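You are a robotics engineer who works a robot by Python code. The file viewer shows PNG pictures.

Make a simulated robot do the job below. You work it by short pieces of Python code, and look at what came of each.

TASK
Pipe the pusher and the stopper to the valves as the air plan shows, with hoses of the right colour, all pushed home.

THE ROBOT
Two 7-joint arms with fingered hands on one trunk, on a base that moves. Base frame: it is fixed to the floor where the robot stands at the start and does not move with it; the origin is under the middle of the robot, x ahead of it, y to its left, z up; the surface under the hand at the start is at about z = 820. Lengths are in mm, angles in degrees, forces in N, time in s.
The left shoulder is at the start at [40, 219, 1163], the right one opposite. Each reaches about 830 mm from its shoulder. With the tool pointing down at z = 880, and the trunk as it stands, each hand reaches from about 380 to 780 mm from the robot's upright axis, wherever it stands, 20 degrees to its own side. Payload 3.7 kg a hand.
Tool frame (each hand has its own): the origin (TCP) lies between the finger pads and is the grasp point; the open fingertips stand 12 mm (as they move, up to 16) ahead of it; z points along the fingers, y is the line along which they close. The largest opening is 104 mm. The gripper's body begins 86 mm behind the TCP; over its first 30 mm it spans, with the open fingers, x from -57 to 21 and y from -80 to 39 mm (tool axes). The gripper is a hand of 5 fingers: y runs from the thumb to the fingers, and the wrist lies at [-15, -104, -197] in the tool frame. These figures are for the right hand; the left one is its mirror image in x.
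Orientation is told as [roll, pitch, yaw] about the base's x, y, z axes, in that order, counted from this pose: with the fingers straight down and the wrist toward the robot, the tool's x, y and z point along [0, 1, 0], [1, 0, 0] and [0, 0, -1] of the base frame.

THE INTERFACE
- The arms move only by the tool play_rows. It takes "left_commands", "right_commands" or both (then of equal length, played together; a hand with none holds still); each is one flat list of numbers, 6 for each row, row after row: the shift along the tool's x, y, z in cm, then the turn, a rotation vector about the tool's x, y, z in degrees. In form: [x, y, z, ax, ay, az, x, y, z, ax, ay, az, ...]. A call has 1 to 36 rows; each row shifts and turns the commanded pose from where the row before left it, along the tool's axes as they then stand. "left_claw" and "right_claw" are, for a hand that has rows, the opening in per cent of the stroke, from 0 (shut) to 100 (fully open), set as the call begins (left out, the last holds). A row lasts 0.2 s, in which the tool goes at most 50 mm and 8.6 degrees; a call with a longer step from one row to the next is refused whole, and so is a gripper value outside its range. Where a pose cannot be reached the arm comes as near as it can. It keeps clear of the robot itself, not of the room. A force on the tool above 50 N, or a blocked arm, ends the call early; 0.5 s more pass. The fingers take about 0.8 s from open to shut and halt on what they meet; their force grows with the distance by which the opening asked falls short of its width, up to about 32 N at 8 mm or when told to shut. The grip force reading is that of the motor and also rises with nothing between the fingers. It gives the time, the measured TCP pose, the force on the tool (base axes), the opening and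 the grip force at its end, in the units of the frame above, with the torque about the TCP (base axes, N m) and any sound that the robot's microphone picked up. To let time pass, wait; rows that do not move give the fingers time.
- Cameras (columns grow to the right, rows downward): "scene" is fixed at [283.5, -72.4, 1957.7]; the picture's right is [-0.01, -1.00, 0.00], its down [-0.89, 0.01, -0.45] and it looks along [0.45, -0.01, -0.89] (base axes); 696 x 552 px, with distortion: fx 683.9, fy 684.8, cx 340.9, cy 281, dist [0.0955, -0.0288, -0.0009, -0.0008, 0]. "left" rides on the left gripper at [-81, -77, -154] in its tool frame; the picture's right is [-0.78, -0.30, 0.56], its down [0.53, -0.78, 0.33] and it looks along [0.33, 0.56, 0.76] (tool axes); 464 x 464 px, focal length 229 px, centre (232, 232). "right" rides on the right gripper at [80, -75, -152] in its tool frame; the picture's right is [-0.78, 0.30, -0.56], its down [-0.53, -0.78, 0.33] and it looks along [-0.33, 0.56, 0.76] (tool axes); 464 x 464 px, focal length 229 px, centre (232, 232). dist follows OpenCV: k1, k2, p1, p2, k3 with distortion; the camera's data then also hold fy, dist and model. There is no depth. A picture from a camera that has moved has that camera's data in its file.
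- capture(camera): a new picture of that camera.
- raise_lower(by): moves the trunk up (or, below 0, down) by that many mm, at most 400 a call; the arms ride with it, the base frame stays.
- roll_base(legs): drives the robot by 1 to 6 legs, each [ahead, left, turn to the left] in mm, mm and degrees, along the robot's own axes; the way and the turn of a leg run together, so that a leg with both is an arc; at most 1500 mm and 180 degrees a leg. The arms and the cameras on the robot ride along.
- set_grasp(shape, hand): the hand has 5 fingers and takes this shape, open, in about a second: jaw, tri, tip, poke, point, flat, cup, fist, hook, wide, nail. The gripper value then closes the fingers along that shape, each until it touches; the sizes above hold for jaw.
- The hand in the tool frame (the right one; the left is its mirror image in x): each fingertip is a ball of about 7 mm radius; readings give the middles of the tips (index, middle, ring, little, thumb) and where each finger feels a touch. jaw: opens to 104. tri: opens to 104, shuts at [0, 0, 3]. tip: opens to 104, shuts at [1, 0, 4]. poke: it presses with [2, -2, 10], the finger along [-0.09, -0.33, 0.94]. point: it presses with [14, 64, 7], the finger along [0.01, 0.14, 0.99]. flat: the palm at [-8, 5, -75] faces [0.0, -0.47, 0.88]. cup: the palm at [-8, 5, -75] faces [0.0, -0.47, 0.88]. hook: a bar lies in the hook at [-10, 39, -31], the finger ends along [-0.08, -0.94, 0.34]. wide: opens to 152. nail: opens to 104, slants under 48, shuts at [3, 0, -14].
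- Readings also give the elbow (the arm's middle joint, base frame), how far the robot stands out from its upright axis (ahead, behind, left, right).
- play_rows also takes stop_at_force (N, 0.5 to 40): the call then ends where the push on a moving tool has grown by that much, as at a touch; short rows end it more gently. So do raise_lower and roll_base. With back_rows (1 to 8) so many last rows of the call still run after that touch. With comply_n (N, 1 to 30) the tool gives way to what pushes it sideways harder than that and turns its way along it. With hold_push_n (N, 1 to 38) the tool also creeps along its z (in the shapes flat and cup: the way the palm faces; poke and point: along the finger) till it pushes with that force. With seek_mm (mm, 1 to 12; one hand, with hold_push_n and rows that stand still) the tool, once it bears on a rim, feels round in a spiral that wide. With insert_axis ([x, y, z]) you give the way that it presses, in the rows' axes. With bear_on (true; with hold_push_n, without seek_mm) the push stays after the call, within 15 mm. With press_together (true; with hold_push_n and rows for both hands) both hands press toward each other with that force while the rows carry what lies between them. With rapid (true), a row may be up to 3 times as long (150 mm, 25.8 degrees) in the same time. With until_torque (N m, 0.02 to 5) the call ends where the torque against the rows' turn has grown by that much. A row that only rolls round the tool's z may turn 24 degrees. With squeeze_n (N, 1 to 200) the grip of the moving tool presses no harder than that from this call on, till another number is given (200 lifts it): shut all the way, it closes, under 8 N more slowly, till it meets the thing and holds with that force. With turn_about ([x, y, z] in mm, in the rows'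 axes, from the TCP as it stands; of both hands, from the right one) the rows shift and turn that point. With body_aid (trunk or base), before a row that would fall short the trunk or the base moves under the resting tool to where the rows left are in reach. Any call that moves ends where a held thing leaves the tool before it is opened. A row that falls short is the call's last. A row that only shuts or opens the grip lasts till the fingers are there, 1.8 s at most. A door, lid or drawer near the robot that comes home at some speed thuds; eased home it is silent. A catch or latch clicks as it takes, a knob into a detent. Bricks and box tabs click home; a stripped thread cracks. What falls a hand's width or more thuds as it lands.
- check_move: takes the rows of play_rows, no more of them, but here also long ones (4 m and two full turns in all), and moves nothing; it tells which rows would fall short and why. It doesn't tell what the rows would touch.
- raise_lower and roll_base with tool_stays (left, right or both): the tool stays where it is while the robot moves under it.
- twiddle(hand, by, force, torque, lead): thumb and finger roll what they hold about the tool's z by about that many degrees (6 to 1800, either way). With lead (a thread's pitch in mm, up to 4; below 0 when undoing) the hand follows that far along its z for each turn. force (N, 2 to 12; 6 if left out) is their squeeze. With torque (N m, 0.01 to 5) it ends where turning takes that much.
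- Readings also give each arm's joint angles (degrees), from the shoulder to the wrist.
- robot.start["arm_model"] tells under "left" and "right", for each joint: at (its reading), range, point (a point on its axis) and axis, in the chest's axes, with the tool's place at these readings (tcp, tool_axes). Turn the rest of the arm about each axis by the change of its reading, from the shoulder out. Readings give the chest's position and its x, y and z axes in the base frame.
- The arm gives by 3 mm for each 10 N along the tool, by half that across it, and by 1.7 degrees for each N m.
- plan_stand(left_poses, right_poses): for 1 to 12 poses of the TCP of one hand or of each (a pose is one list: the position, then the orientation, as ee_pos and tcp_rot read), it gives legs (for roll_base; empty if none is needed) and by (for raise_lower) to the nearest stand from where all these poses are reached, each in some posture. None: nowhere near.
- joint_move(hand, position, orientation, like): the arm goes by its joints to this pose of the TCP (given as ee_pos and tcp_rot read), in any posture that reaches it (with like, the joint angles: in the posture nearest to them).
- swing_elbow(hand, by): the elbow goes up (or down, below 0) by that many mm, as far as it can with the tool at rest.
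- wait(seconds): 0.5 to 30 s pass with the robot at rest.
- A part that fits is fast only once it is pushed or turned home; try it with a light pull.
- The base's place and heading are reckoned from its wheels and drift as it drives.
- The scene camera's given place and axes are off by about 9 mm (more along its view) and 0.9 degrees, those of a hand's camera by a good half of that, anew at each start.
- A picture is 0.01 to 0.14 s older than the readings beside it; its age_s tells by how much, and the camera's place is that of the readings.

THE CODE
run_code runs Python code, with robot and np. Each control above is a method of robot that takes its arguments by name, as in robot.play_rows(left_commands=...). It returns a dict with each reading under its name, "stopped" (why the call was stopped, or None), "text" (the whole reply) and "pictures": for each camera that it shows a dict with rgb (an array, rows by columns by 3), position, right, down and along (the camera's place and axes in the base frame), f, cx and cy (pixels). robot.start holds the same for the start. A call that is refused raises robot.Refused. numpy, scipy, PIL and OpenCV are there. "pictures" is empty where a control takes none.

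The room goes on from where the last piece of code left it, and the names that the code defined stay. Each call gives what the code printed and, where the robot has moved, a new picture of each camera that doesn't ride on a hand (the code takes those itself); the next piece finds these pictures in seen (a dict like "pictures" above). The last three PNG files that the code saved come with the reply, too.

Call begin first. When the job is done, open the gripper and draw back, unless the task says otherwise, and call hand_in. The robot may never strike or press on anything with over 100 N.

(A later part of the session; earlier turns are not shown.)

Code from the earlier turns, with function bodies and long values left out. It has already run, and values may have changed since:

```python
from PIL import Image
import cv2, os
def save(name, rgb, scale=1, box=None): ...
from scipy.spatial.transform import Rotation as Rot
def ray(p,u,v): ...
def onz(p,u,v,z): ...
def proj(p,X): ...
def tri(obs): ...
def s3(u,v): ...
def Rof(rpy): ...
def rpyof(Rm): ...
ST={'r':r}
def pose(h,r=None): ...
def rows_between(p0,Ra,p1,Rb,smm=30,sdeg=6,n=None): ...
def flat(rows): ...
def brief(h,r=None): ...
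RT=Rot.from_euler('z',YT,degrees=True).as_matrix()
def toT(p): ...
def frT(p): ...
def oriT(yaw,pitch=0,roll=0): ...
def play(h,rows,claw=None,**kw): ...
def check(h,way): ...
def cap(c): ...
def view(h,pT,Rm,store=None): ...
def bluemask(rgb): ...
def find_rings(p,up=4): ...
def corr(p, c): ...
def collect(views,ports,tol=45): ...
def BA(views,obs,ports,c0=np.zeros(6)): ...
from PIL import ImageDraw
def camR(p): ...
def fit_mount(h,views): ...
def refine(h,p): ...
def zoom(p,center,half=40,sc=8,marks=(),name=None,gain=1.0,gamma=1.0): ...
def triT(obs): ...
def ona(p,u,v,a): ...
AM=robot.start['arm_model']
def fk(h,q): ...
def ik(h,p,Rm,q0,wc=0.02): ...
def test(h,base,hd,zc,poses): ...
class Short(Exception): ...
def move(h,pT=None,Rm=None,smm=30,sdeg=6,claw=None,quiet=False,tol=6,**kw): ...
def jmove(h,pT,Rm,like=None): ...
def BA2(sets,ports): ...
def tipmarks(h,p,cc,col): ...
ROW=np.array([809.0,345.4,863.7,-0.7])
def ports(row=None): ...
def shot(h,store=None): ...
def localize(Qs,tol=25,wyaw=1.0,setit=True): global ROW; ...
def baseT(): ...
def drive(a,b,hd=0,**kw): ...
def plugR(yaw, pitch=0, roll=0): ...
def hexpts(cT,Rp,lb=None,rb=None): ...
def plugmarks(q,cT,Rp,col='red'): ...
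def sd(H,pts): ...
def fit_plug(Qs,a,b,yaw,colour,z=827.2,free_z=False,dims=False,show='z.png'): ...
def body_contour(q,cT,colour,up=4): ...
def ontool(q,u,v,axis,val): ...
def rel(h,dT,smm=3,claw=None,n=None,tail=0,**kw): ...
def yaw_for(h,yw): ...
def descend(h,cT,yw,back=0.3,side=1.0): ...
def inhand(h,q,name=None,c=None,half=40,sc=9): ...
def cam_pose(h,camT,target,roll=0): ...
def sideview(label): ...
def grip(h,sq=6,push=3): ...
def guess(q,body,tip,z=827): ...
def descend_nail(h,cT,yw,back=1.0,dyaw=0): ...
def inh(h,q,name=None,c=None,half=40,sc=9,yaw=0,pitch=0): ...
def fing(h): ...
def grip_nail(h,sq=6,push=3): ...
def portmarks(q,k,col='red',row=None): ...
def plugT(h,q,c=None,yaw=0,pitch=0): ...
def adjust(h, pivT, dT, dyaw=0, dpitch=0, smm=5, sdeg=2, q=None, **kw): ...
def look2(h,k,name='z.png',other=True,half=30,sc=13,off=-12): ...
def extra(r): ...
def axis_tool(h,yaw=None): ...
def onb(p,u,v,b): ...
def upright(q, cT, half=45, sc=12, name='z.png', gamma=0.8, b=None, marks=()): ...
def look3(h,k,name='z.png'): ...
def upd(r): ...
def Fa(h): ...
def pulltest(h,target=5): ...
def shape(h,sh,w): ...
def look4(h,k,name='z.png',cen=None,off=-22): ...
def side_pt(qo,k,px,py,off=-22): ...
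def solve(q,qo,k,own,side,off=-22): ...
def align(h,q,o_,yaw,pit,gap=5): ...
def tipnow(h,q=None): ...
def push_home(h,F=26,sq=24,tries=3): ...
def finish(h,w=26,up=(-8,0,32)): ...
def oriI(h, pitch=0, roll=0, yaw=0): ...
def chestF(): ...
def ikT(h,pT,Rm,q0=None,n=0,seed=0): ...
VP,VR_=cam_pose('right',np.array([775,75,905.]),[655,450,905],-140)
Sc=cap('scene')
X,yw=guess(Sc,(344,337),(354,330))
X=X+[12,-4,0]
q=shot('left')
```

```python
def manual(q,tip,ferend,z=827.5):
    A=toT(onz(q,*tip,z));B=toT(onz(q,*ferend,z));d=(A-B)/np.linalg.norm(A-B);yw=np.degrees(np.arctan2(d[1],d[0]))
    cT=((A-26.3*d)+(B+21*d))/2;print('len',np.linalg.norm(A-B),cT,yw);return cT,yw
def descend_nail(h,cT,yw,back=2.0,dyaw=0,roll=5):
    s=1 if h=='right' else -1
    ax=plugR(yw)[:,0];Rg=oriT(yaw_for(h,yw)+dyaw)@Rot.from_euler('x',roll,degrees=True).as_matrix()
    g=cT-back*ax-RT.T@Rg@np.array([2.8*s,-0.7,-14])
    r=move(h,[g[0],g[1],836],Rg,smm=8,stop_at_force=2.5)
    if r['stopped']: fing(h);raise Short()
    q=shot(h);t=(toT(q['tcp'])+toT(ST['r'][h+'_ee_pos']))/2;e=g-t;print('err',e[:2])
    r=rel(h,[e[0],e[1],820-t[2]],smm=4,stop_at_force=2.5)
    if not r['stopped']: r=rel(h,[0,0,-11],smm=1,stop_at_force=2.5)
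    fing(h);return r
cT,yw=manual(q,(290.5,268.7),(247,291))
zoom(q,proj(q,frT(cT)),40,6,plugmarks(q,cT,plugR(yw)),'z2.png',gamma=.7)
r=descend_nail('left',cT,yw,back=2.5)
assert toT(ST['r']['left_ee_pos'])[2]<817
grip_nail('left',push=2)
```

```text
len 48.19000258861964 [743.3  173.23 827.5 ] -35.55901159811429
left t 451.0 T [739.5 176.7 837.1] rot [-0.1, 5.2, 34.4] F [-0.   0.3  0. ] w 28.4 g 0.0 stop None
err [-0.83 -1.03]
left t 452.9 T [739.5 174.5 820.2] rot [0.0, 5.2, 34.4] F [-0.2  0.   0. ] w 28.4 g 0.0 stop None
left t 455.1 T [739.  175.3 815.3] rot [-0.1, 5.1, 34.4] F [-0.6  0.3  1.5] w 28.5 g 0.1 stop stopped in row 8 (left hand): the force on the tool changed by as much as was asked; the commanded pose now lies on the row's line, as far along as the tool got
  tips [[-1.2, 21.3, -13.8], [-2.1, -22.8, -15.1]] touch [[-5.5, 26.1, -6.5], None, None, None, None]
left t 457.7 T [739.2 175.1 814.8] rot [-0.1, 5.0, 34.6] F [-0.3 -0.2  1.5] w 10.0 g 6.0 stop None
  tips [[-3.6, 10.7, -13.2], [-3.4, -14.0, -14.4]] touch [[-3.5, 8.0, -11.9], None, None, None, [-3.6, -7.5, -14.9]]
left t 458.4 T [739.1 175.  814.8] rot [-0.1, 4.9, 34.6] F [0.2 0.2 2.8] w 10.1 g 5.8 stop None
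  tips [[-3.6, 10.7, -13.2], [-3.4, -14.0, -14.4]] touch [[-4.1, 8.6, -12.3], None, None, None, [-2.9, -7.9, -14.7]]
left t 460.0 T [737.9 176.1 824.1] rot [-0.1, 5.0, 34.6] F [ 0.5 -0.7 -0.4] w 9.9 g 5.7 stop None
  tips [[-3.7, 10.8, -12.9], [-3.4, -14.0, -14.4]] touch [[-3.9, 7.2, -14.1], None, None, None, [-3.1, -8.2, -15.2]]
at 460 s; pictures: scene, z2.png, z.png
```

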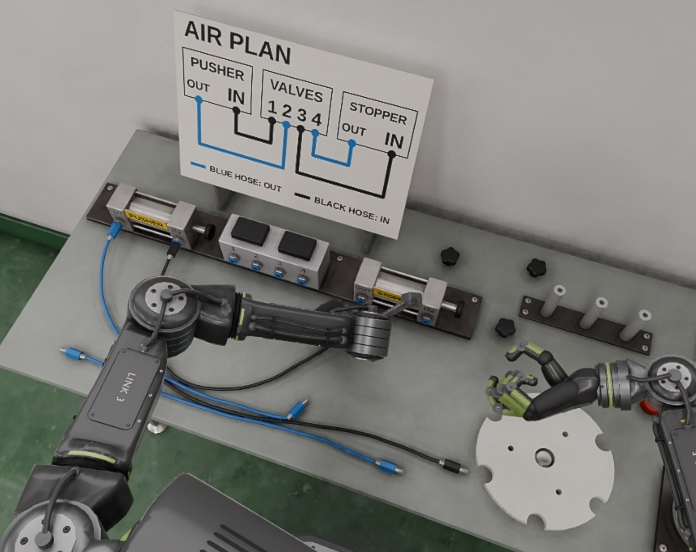

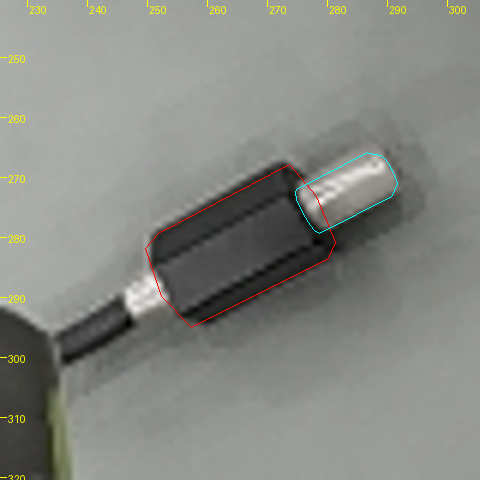

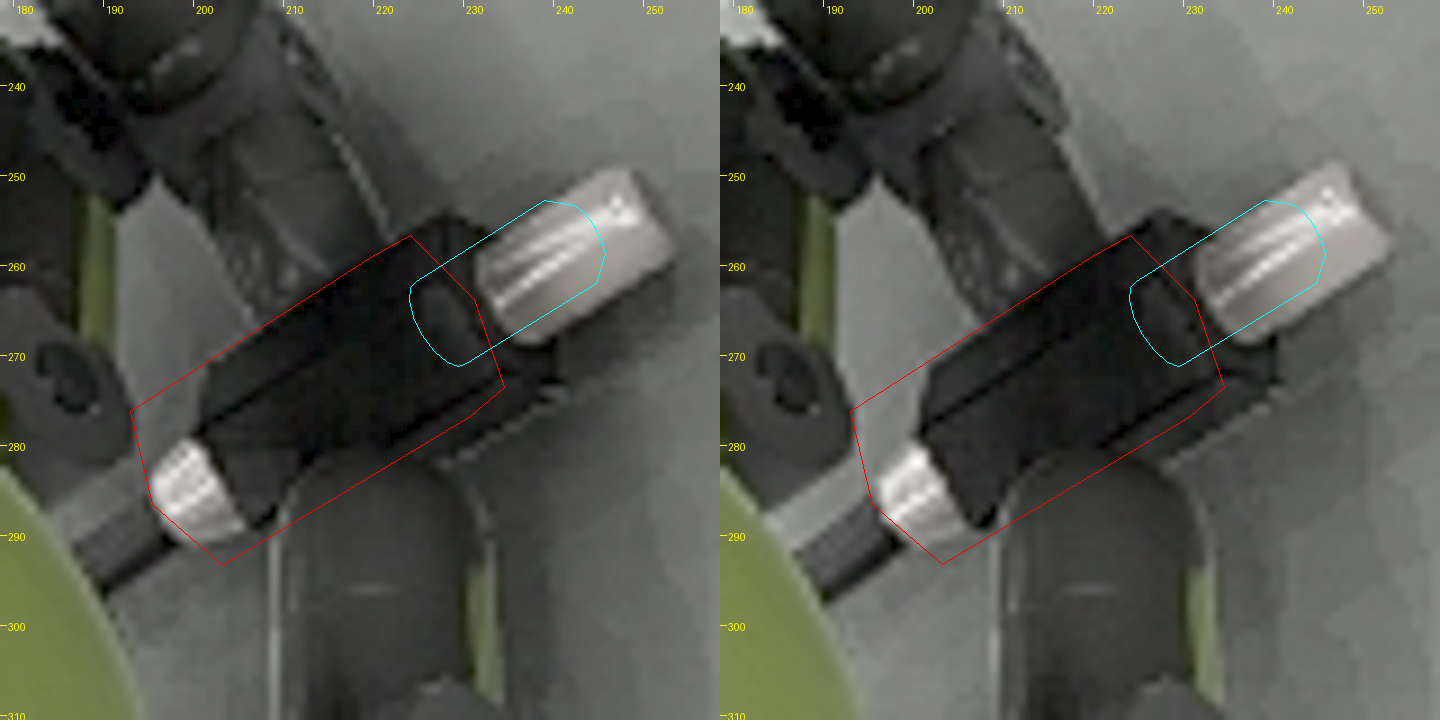

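```python
def oriG(h,yaw,roll=5,pitch=0): return oriT(yaw,pitch)@Rot.from_euler('x',roll,degrees=True).as_matrix()
r=play('left',[[0]*6]*2,0,squeeze_n=12);fing('left')
move('left',[748,250,832],oriG('left',72),smm=15,sdeg=4);fing('left')
a=inh('left',shot('left'),sc=6)
move('left',[755,330,836],oriG('left',88),smm=15,sdeg=4);fing('left')
b=inh('left',shot('left'),sc=6)
assert ST['r']['left_gripper_width']>7
move('left',[757,409,840],oriG('left',88),smm=15,sdeg=4);fing('left');print(ST['r']['left_joint angles'])
c_=inh('left',shot('left'),sc=6)
Image.fromarray(np.hstack([a,b,c_])).save('z.png')
```

```text
tips [[-3.0, 11.1, -14.0], [-2.4, -12.6, -15.7]] touch [[-2.0, 6.8, -14.0], None, None, None, [-2.1, -7.7, -16.0]]
left t 463.0 T [747.5 250.8 831.9] rot [0.1, 4.9, 52.2] F [ 1.3 -0.1  0.2] w 9.2 g 11.6 stop None
  tips [[-3.0, 11.1, -14.0], [-2.4, -12.6, -15.7]] touch [[-3.5, 7.0, -13.8], None, None, None, [-1.6, -8.4, -15.3]]
left t 465.8 T [755.4 331.  836.2] rot [-0.1, 4.7, 67.9] F [-0.3 -0.   0.4] w 8.4 g 12.1 stop None
  tips [[-3.0, 11.1, -14.0], [-3.2, -14.1, -15.1]] touch [[-3.1, 6.4, -12.9], None, None, None, [-2.6, -9.1, -14.6]]
left t 468.6 T [756.7 408.3 840.4] rot [0.1, 4.7, 68.1] F [ 1.1 -0.   0.1] w 8.6 g 12.5 stop None
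  tips [[-2.9, 9.8, -14.8], [-3.2, -14.1, -15.1]] touch [[-2.7, 6.6, -14.2], None, None, None, [-1.9, -9.5, -14.4]]
[79.2, 38.2, -99.1, 82.1, 60.9, -96.4, 136.3]
at 470 s; pictures: scene, z.png
```

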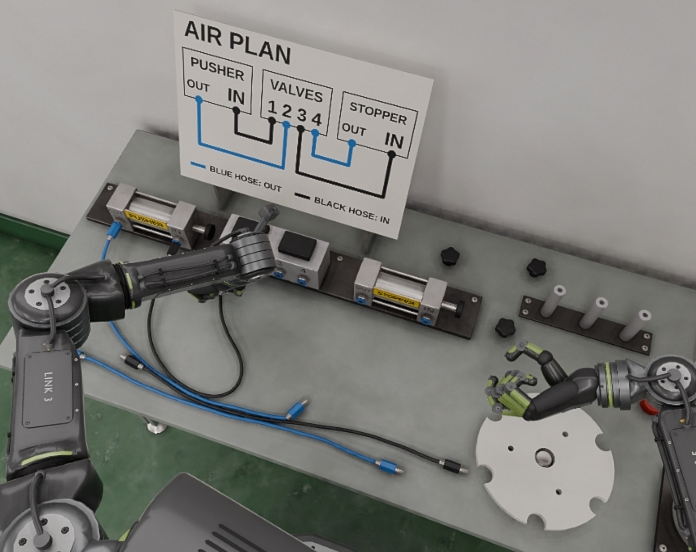

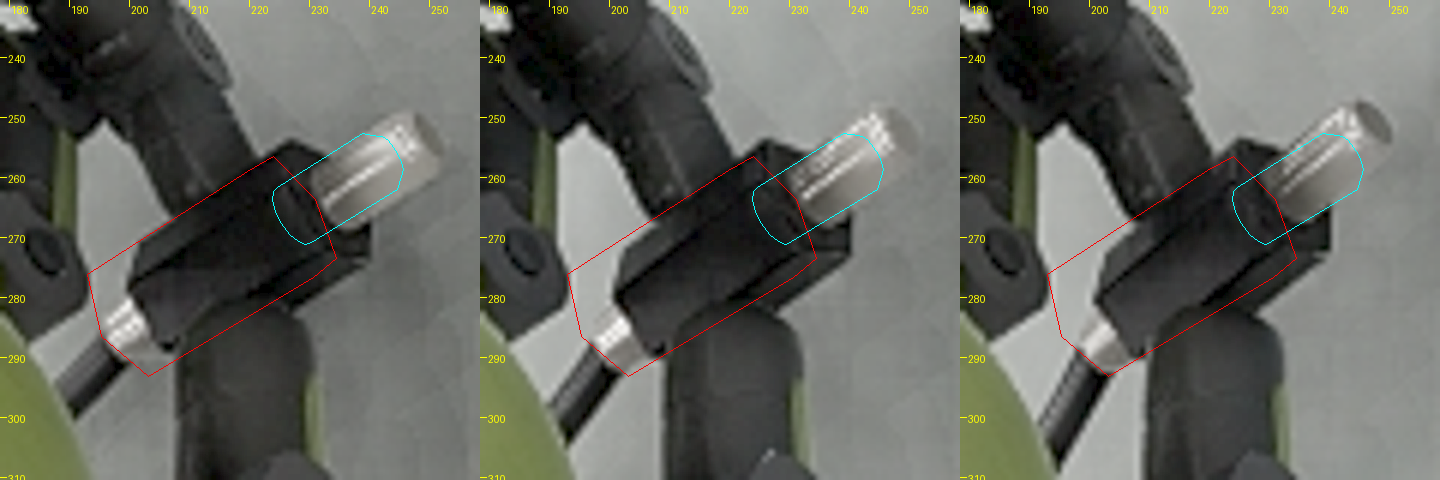

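```python
move('left',[757,409,848],oriG('left',88),smm=6,claw=0,squeeze_n=16)
move('right',VP+[0,-100,40],VR_,smm=45)
move('right',VP,VR_,smm=30)
q,qr=look4('left','1');save('r.png',qr['rgb'],2)
```

```text
left t 471.6 T [756.9 408.4 848.2] rot [0.0, 5.1, 68.1] F [-0.5  0.2  0.2] w 7.7 g 16.1 stop None
right t 474.0 T [741.3 155.5 969.3] rot [-83.5, 24.1, 140.4] F [-0.1  0.4  0.4] w 28.2 g 0.2 stop None
right t 475.4 T [740.4 255.6 930.9] rot [-83.4, 23.6, 140.2] F [-0.7  0.5  0.4] w 28.2 g 0.0 stop None
left t 476.1 T [756.5 409.1 848.8] rot [0.0, 5.2, 68.2] F [ 0.5 -0.2 -0.4] w 8.2 g 15.9 stop None
  tips [[-3.2, 10.2, -13.2], [-4.4, -13.6, -15.3]] touch [[-3.2, 6.1, -13.5], None, None, None, [-2.6, -9.0, -15.0]]
at 477 s; pictures: scene, z.png, r.png
```

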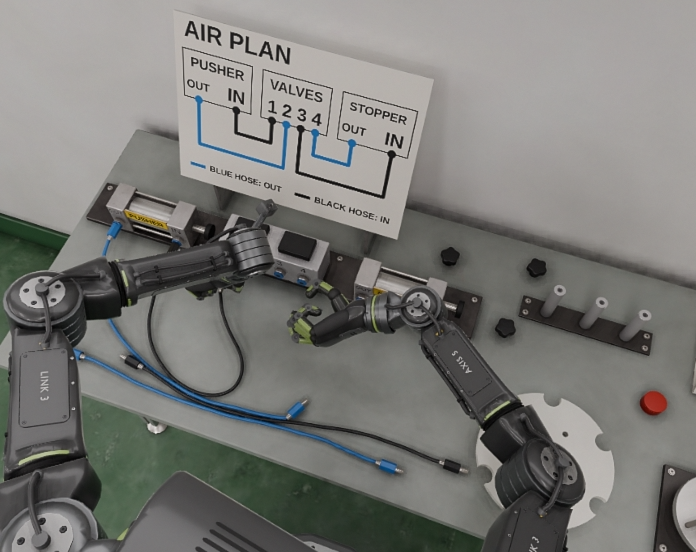

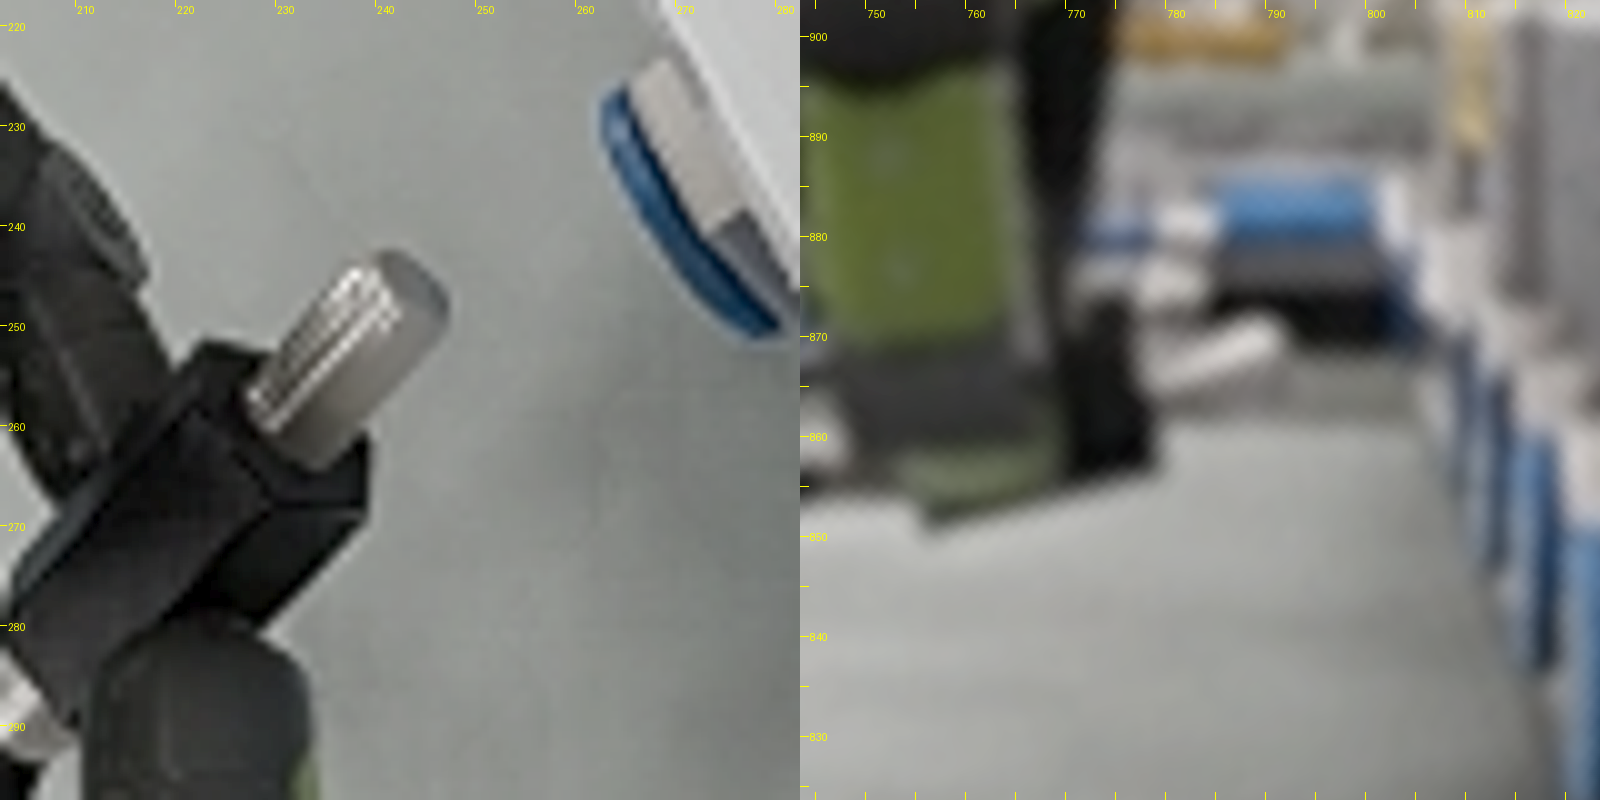

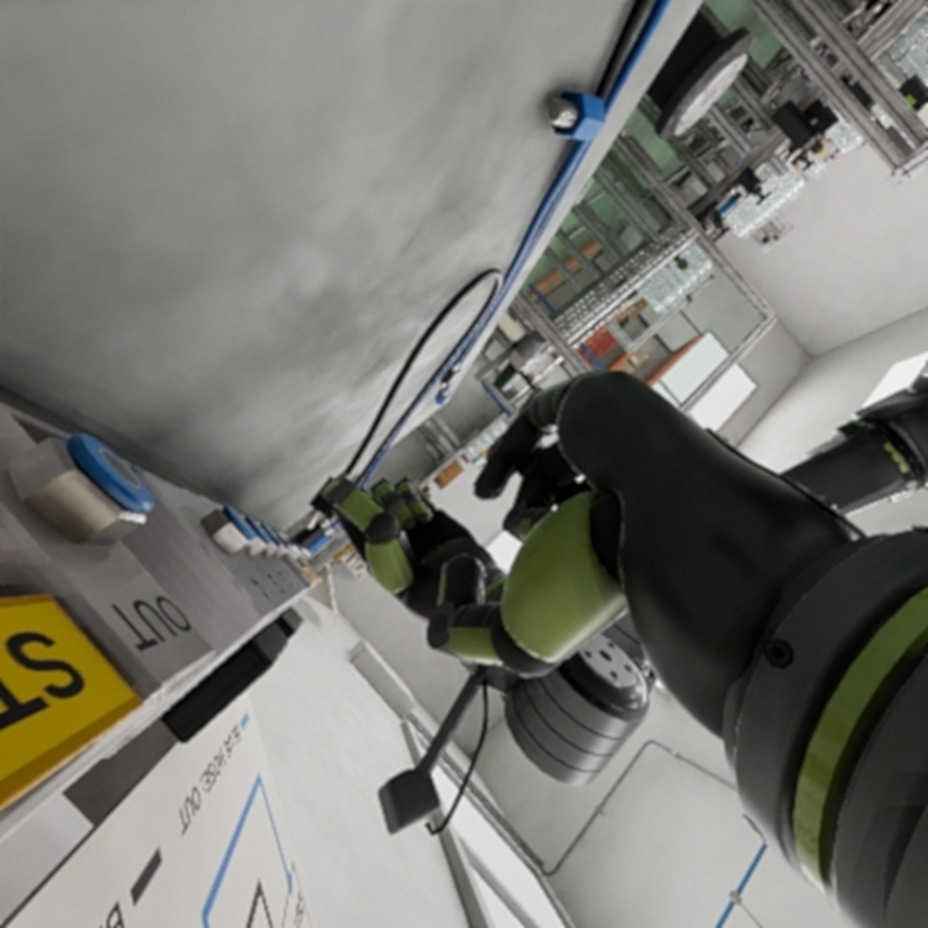

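```python
o_,yaw,pit=solve(q,qr,'1',dict(tip=(243.7,246.3),root=(230.5,260),fer=(204.5,289),port=(270,239.7)),dict(tip=(1285,350),root=(1145,382),fer=(820,435),port=(1445,417)))
def overlay(q,o_,yaw,pit,cen,roll=30,name='z.png',half=50,sc=9):
    Rp=plugR(yaw,pit,roll);cT=o_['tip']-26.3*Rp[:,0];m=plugmarks(q,cT,Rp)
    H=[proj(q,X) for X in hexpts(cT,Rp)];m.append(('l',H[:6]+H[:1],'red'))
    an=np.linspace(0,2*np.pi,25);Rr=plugR(ROW[3])
    for x in (0,3.5): m.append(('l',[proj(q,frT(o_['port']+Rr@np.array([x,9.5*np.cos(a),9.5*np.sin(a)]))) for a in an],'yellow'))
    return zoom(q,cen,half,sc,m,name,gamma=.6)
overlay(q,o_,yaw,pit,(240,260));
```

```text
tip [792.11 414.57 868.01] a(own)-a(side) -1.4
root [777.9  413.16 864.93] a(own)-a(side) -1.2
fer [745.59 407.72 860.29] a(own)-a(side) 0.8
port [808.1  410.97 861.67] a(own)-a(side) -1.4
yaw 8.4 pitch 9.3 port-tip [15.99 -3.6  -6.34] model port [805.44 408.94 863.62]
at 477 s; pictures: z.png
```

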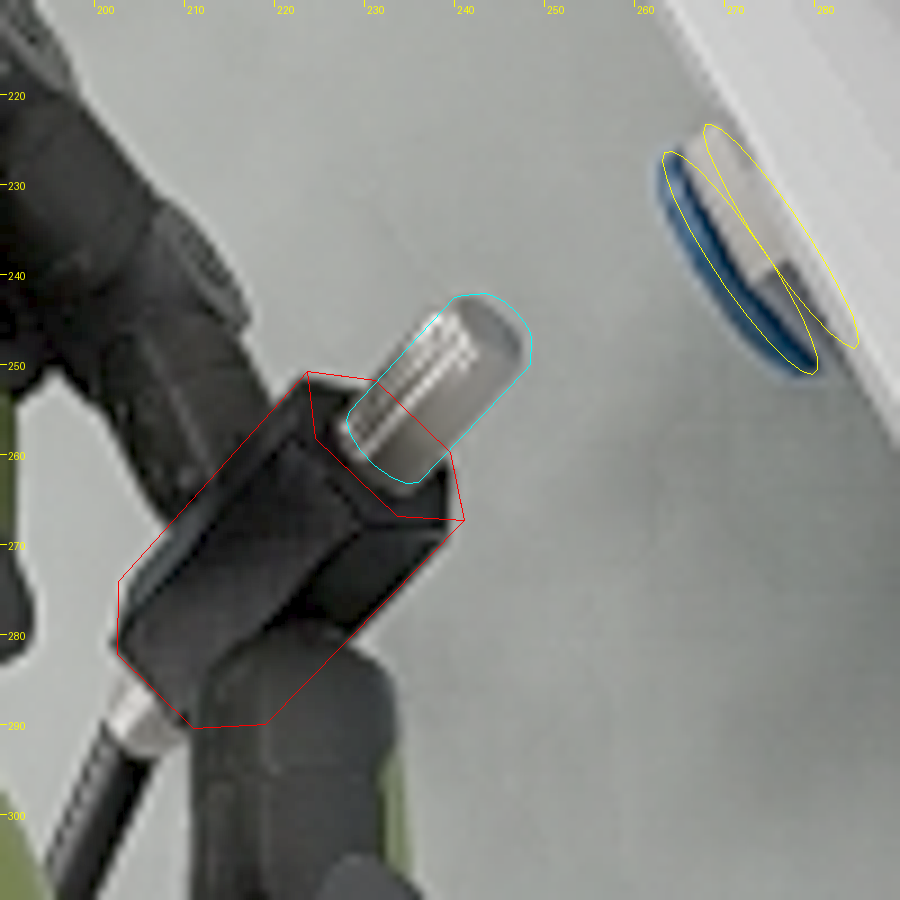

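```python
def align(h,q,o_,yaw,pit,gap=5):
    tip=o_['tip'];r=adjust(h,tip,o_['port']-tip-[gap,0,0],dyaw=ROW[3]-yaw,dpitch=-pit,q=q,sdeg=3)
    ST['tipL']=q['R'].T@(frT(tip)-q['tcp']);ST['port']=o_['port'];return r
align('left',q,o_,yaw,pit)
q2,qr2=look4('left','1');tipnow('left',q2)
```

```text
left t 481.2 T [764.6 409.5 846.5] rot [9.5, 5.5, 60.1] F [ 0.6  0.1 -0.6] w 8.2 g 16.3 stop None
left t 481.9 T [764.5 409.4 846.4] rot [9.5, 5.5, 60.1] F [ 0.1 -0.9 -0.3] w 8.2 g 16.6 stop None
  tips [[-3.2, 10.2, -13.2], [-2.9, -13.4, -15.7]] touch [[-2.3, 6.5, -10.8], None, None, None, [-1.6, -8.4, -14.2]]
   tip-port [-6.16 -2.89 -1.19]
at 482 s; pictures: scene, z.png
```

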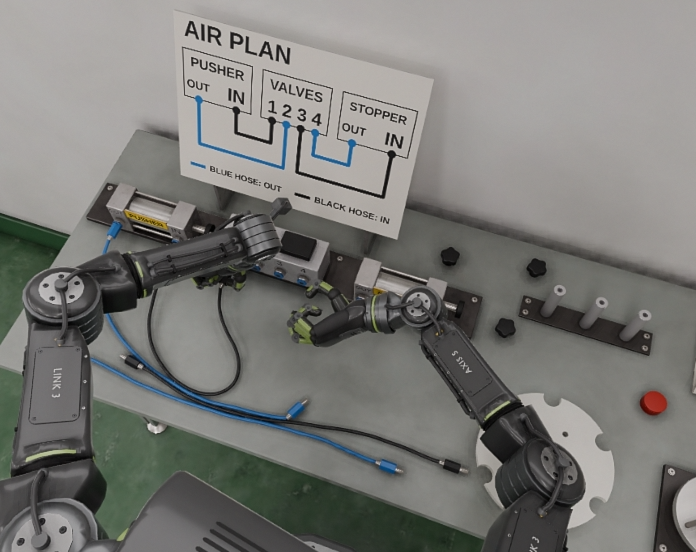

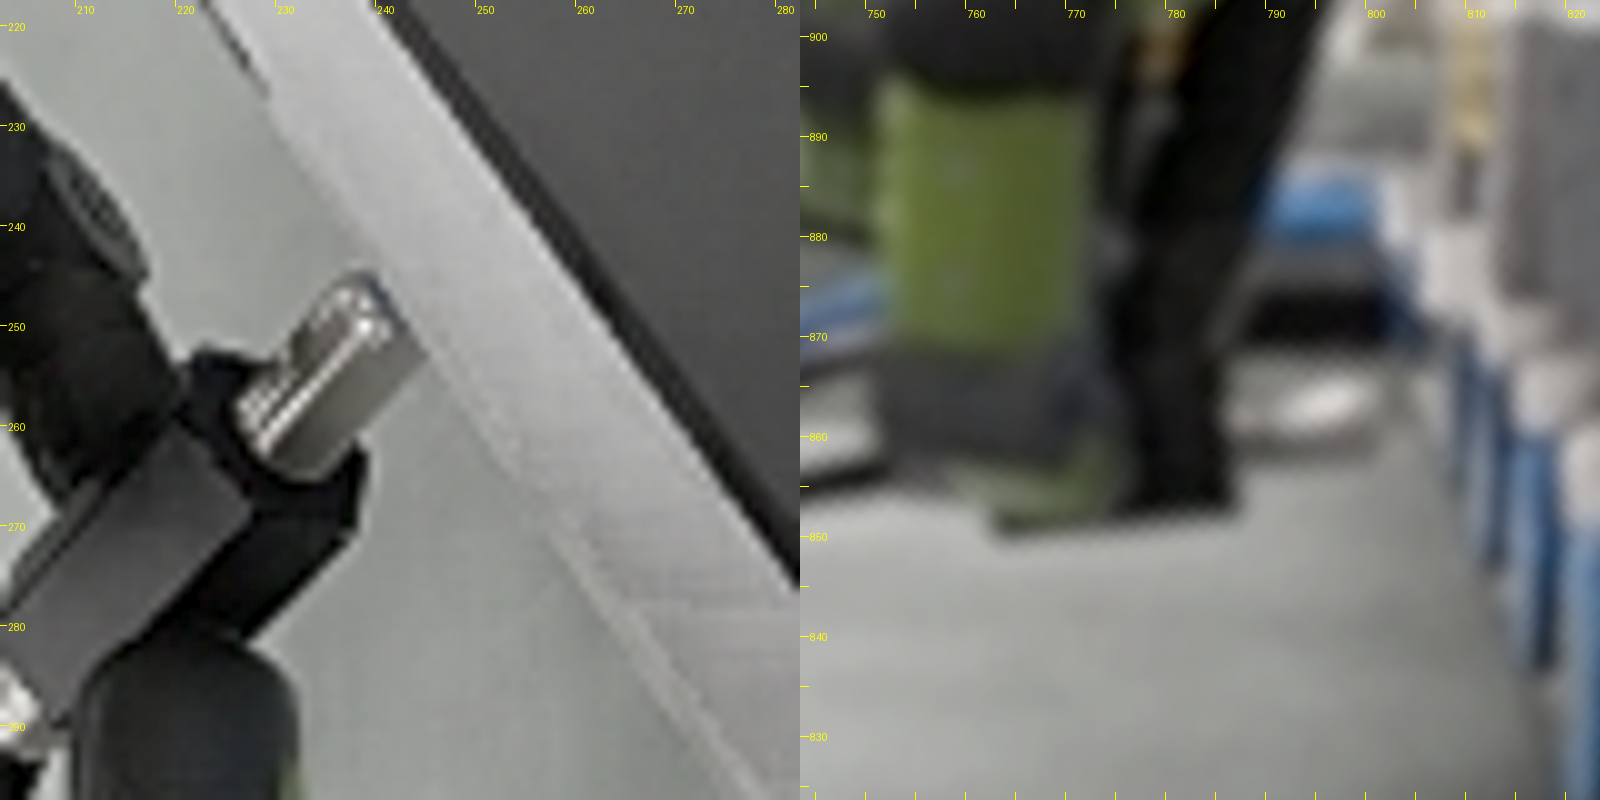

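```python
def topdown(q,cT,half=45,sc=10,gamma=.7):
    n=int(2*half*sc);bb=cT[1]-(np.arange(n)-n/2)/sc;aa=cT[0]-(np.arange(n)-n/2)/sc
    B,A=np.meshgrid(bb,aa);X=np.stack([A,B,np.full_like(A,cT[2])],-1)@RT.T-q['position']
    d=X@q['along'];u=q['cx']+q['f']*(X@q['right'])/d;v=q['cy']+q['f']*(X@q['down'])/d
    im=cv2.remap(q['rgb'],u.astype(np.float32),v.astype(np.float32),cv2.INTER_CUBIC)
    im=Image.fromarray(((im/255.)**gamma*255).astype(np.uint8));dr=ImageDraw.Draw(im)
    for k in range(int(bb[-1]//5+1)*5,int(bb[0]),5):
        x=(cT[1]-k)*sc+n/2;dr.line([x,0,x,8],fill='yellow');dr.line([x,n-8,x,n],fill='yellow')
        if k%10==0: dr.text((x+2,8),str(k),fill='yellow')
    for k in range(int(aa[-1]//5+1)*5,int(aa[0]),5):
        y=(cT[0]-k)*sc+n/2;dr.line([0,y,8,y],fill='yellow')
        if k%10==0: dr.text((10,y-5),str(k),fill='yellow')
    return np.asarray(im)
Image.fromarray(np.hstack([topdown(x,[850,410,903],60,6) for x in (q,q2)])).save('z.png')
print(toT(q['tcp']),toT(q2['tcp']),toT(ST['r']['left_ee_pos']),rpyof(q2['R']),ST['r']['left_tcp_rot'])
```

```text
[757.76 411.2  848.63] [765.13 411.75 847.55] [764.5  409.36 846.4 ] [ 9.59  5.45 60.06] [9.5, 5.5, 60.1]
at 482 s; pictures: z.png
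```

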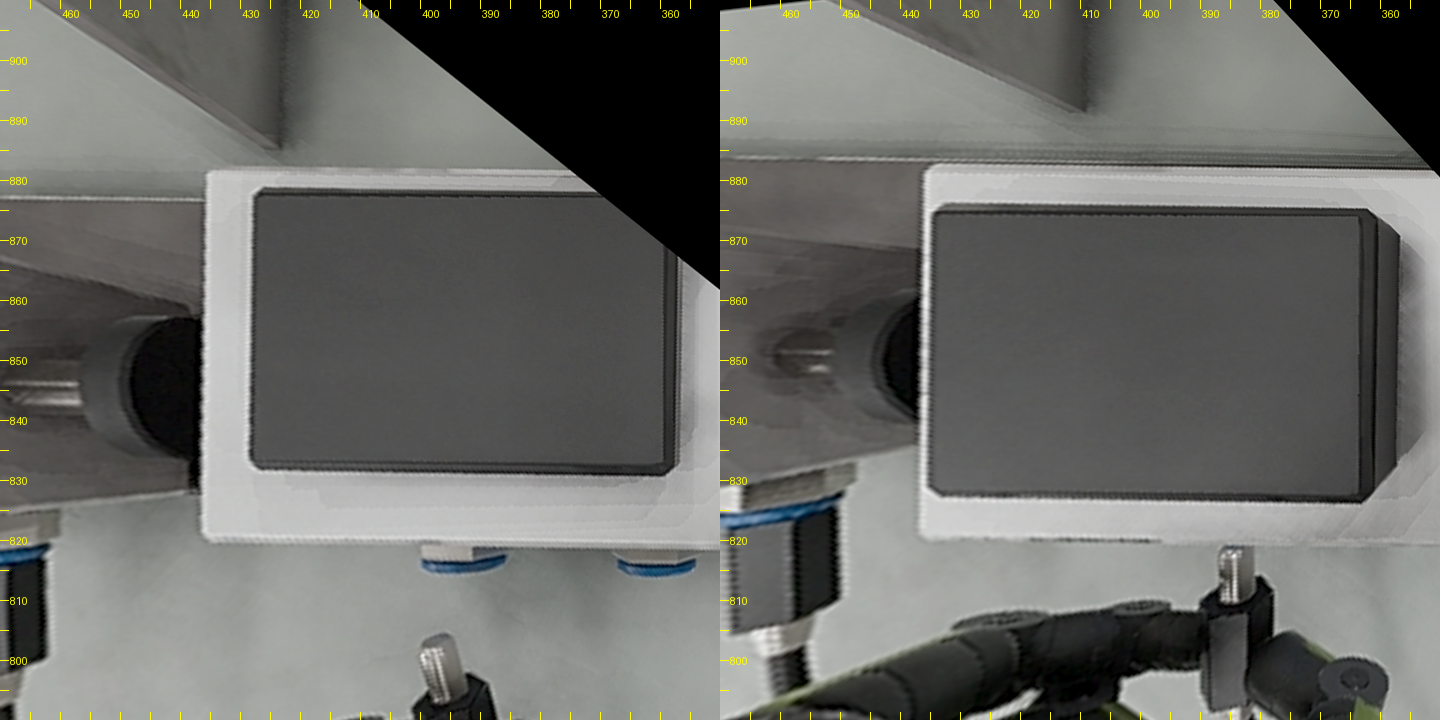

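```python
def tipnow(h,q):
    a=toT(q['tcp']+q['R']@ST['tipL'])-ST['port'];print('   tip-port',a);return a
tipnow('left',q2)
t=toT(onz(q2,242.2,248,862.5));print(t,t-ST['port'],toT(onz(q2,230,261,861.8)))
e=ST['port']-t
r=rel('left',[0,e[1],-0.5],smm=2)
r=rel('left',[18,-0.2,0],smm=1,stop_at_force=5)
q3,qr3=look4('left','1');tipnow('left',q3)
```

```text
tip-port [-5.83 -1.72 -0.64]
[799.88 408.69 862.5 ] [-8.22 -2.28  0.83] [786.54 409.3  861.8 ]
left t 484.0 T [765.6 412.3 845.5] rot [9.6, 5.5, 60.1] F [-0.2  0.5 -0.2] w 8.2 g 15.7 stop None
left t 487.9 T [775.8 413.4 847.1] rot [9.5, 5.5, 60.0] F [-4.3  0.1 -0.2] w 7.8 g 15.8 stop stopped in row 16 (left hand): the force on the tool changed by as much as was asked; the commanded pose now lies on the row's line, as far along as the tool got
left t 488.4 T [775.6 413.1 847.1] rot [9.5, 5.4, 60.0] F [-3.6 -0.2 -0.2] w 7.8 g 16.0 stop None
  tips [[-3.2, 10.2, -13.2], [-0.5, -14.0, -15.0]] touch [[-1.9, 6.1, -12.1], None, None, None, [-0.7, -8.2, -13.9]]
   tip-port [ 4.59  1.21 -0.94]
at 488 s; pictures: scene, z.png
```

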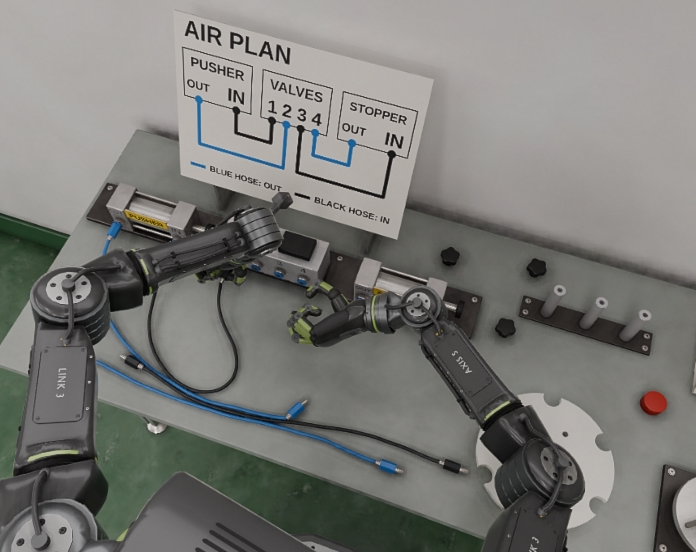

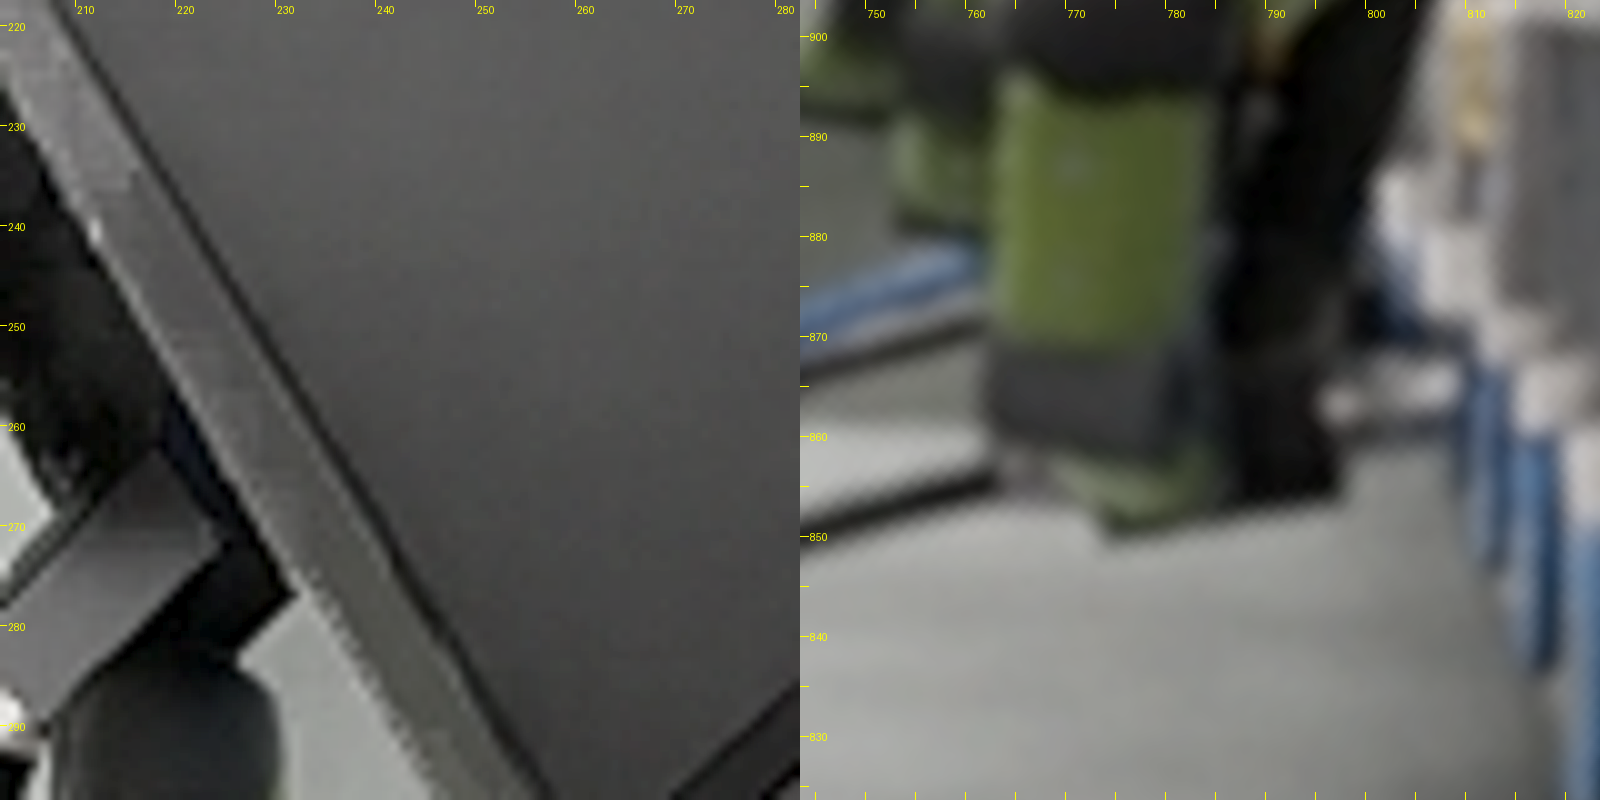

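```python
r=rel('left',[0,0,2],smm=1)
r=play('left',[[0]*6]*10,hold_push_n=12,seek_mm=3,insert_axis=axis_tool('left'));brief('left');extra(r)
q3,qr3=look4('left','1');tipnow('left',q3)
```

```text
left t 489.2 T [775.3 412.3 848.2] rot [9.6, 5.4, 60.0] F [-3.2  0.9 -0.7] w 7.8 g 16.0 stop None
left t 506.2 T [782.8 409.4 847.1] rot [2.6, 2.4, 57.5] F [-5.8 -1.9 -0.1] w 6.4 g 16.0 stop None
    ['the left tool went since the first touch: [5.4, -6.0, -2.1]']
left t 506.7 T [782.9 409.4 847.2] rot [2.6, 2.4, 57.5] F [-11.7  -0.   -1.3] w 6.4 g 15.6 stop None
  tips [[-3.2, 10.2, -13.2], [-3.4, -12.4, -16.2]] touch [[-4.2, 6.7, -12.9], None, None, None, [-1.9, -8.2, -15.2]]
   tip-port [ 8.73 -3.61  2.96]
at 507 s; pictures: scene, z.png
```

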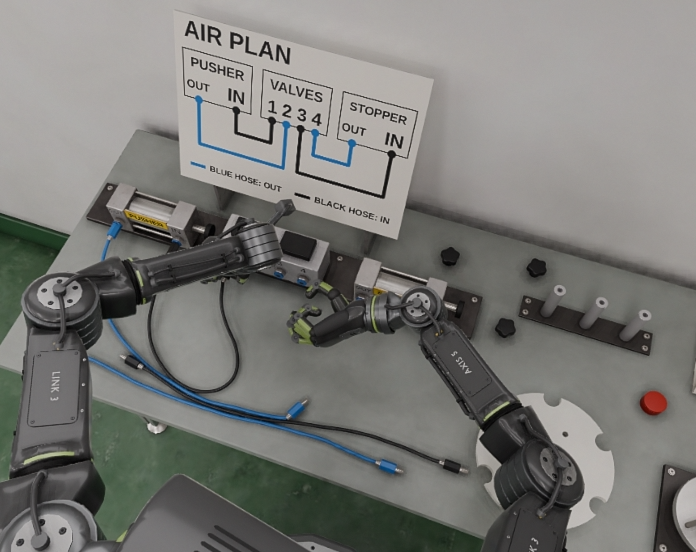

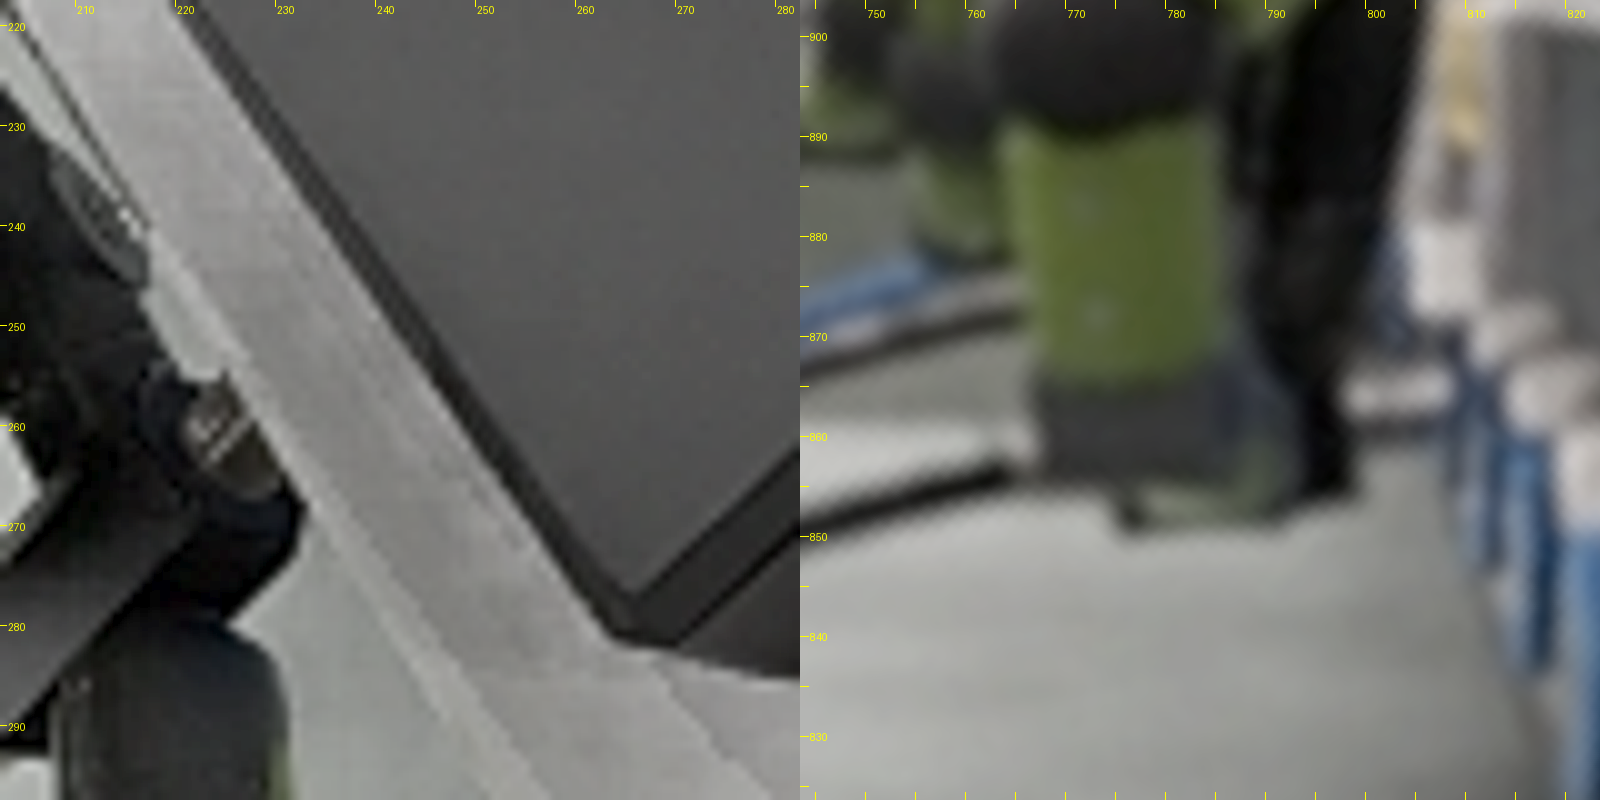

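```python
Image.fromarray(np.hstack([topdown(q3,[790,410,863],35,11),topdown(q3,[830,410,903],35,11)])).save('z.png')
Rp=plugR(0,3,30)
zoom(q3,(215,270),30,14,name='z2.png',gamma=.5);print(ST['port'],toT(q3['tcp']))
```

```text
[808.1  410.97 861.67] [781.81 411.66 846.67]
at 507 s; pictures: z.png, z2.png
```

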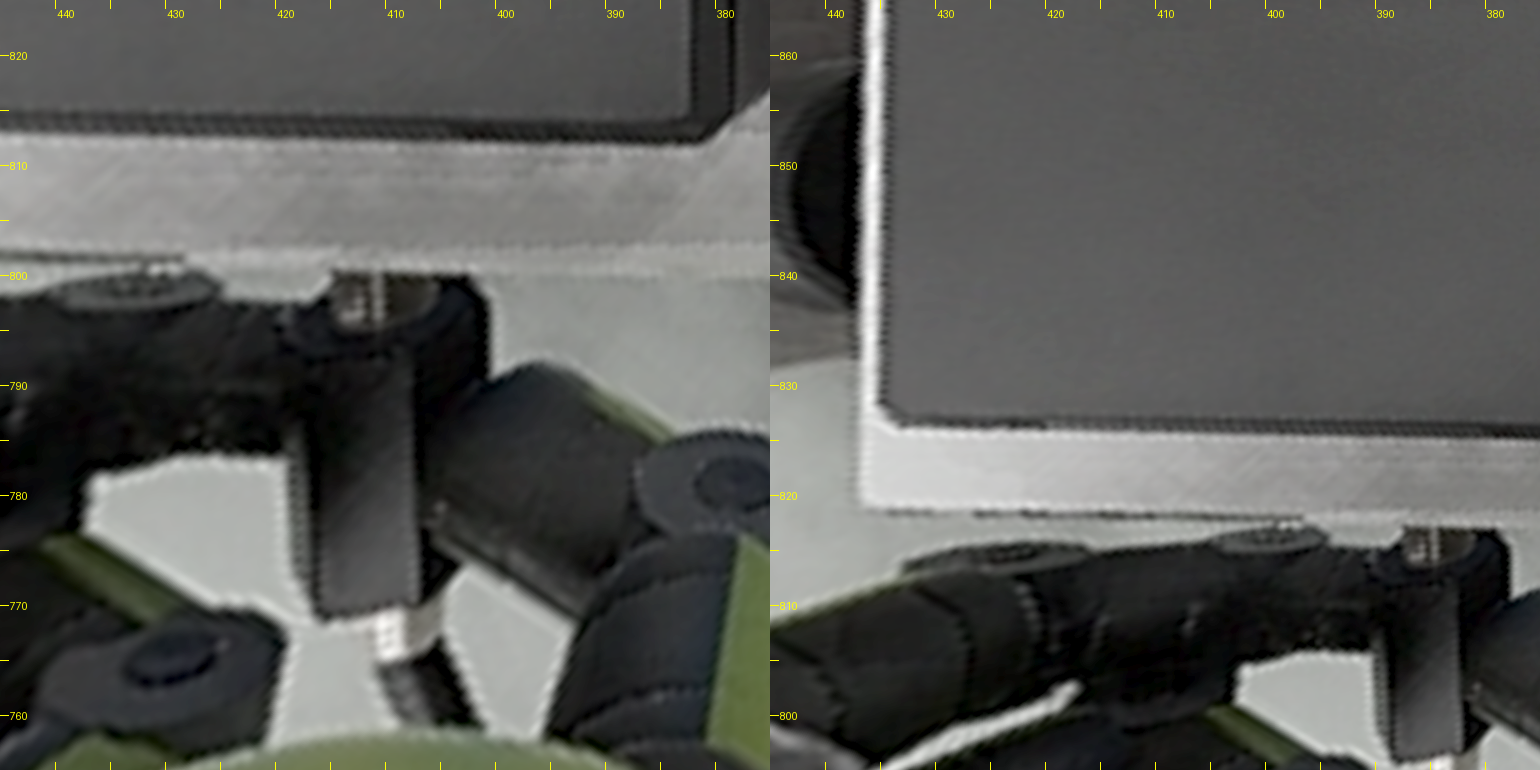

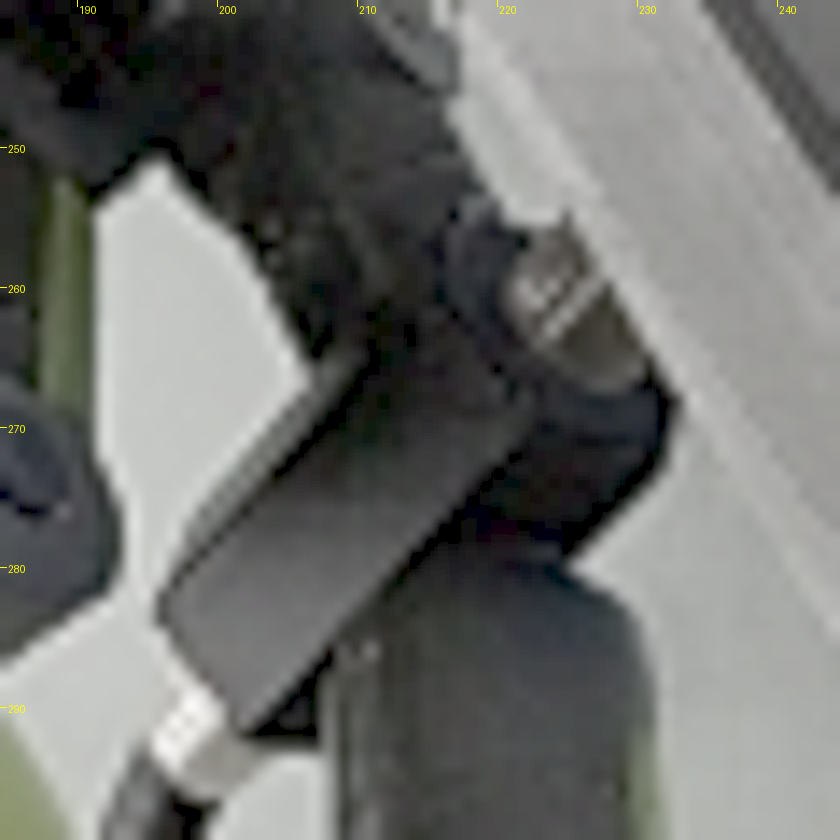

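```python
play('left',[[0]*6]*2,0,squeeze_n=24)
r=rel('left',[0,0,2.0],smm=1,tail=2)
r=play('left',[[0]*6]*8,hold_push_n=18,insert_axis=axis_tool('left'));brief('left');fing('left')
q3,qr3=look4('left','1');tipnow('left',q3)
```

```text
left t 508.2 T [783.1 409.4 847.1] rot [2.6, 2.4, 57.5] F [-9.2  0.1 -2.1] w 5.4 g 24.0 stop None
left t 510.1 T [786.  411.3 847.3] rot [2.7, 2.5, 57.5] F [-15.3   0.3  -1.6] w 5.3 g 24.1 stop None
  tips [[-2.9, 9.7, -12.3], [-0.5, -12.9, -14.9]] touch [[-3.5, 6.9, -12.6], None, None, None, [-1.2, -7.3, -14.3]]
left t 510.6 T [786.2 411.3 847.4] rot [2.7, 2.3, 57.6] F [-17.1  -0.3  -0.9] w 5.5 g 23.8 stop None
  tips [[-2.9, 9.7, -12.3], [-1.5, -12.3, -15.9]] touch [[-2.6, 6.8, -13.2], None, None, None, [-1.1, -8.7, -14.9]]
   tip-port [13.25 -2.99  3.23]
at 511 s; pictures: scene, z.png
```

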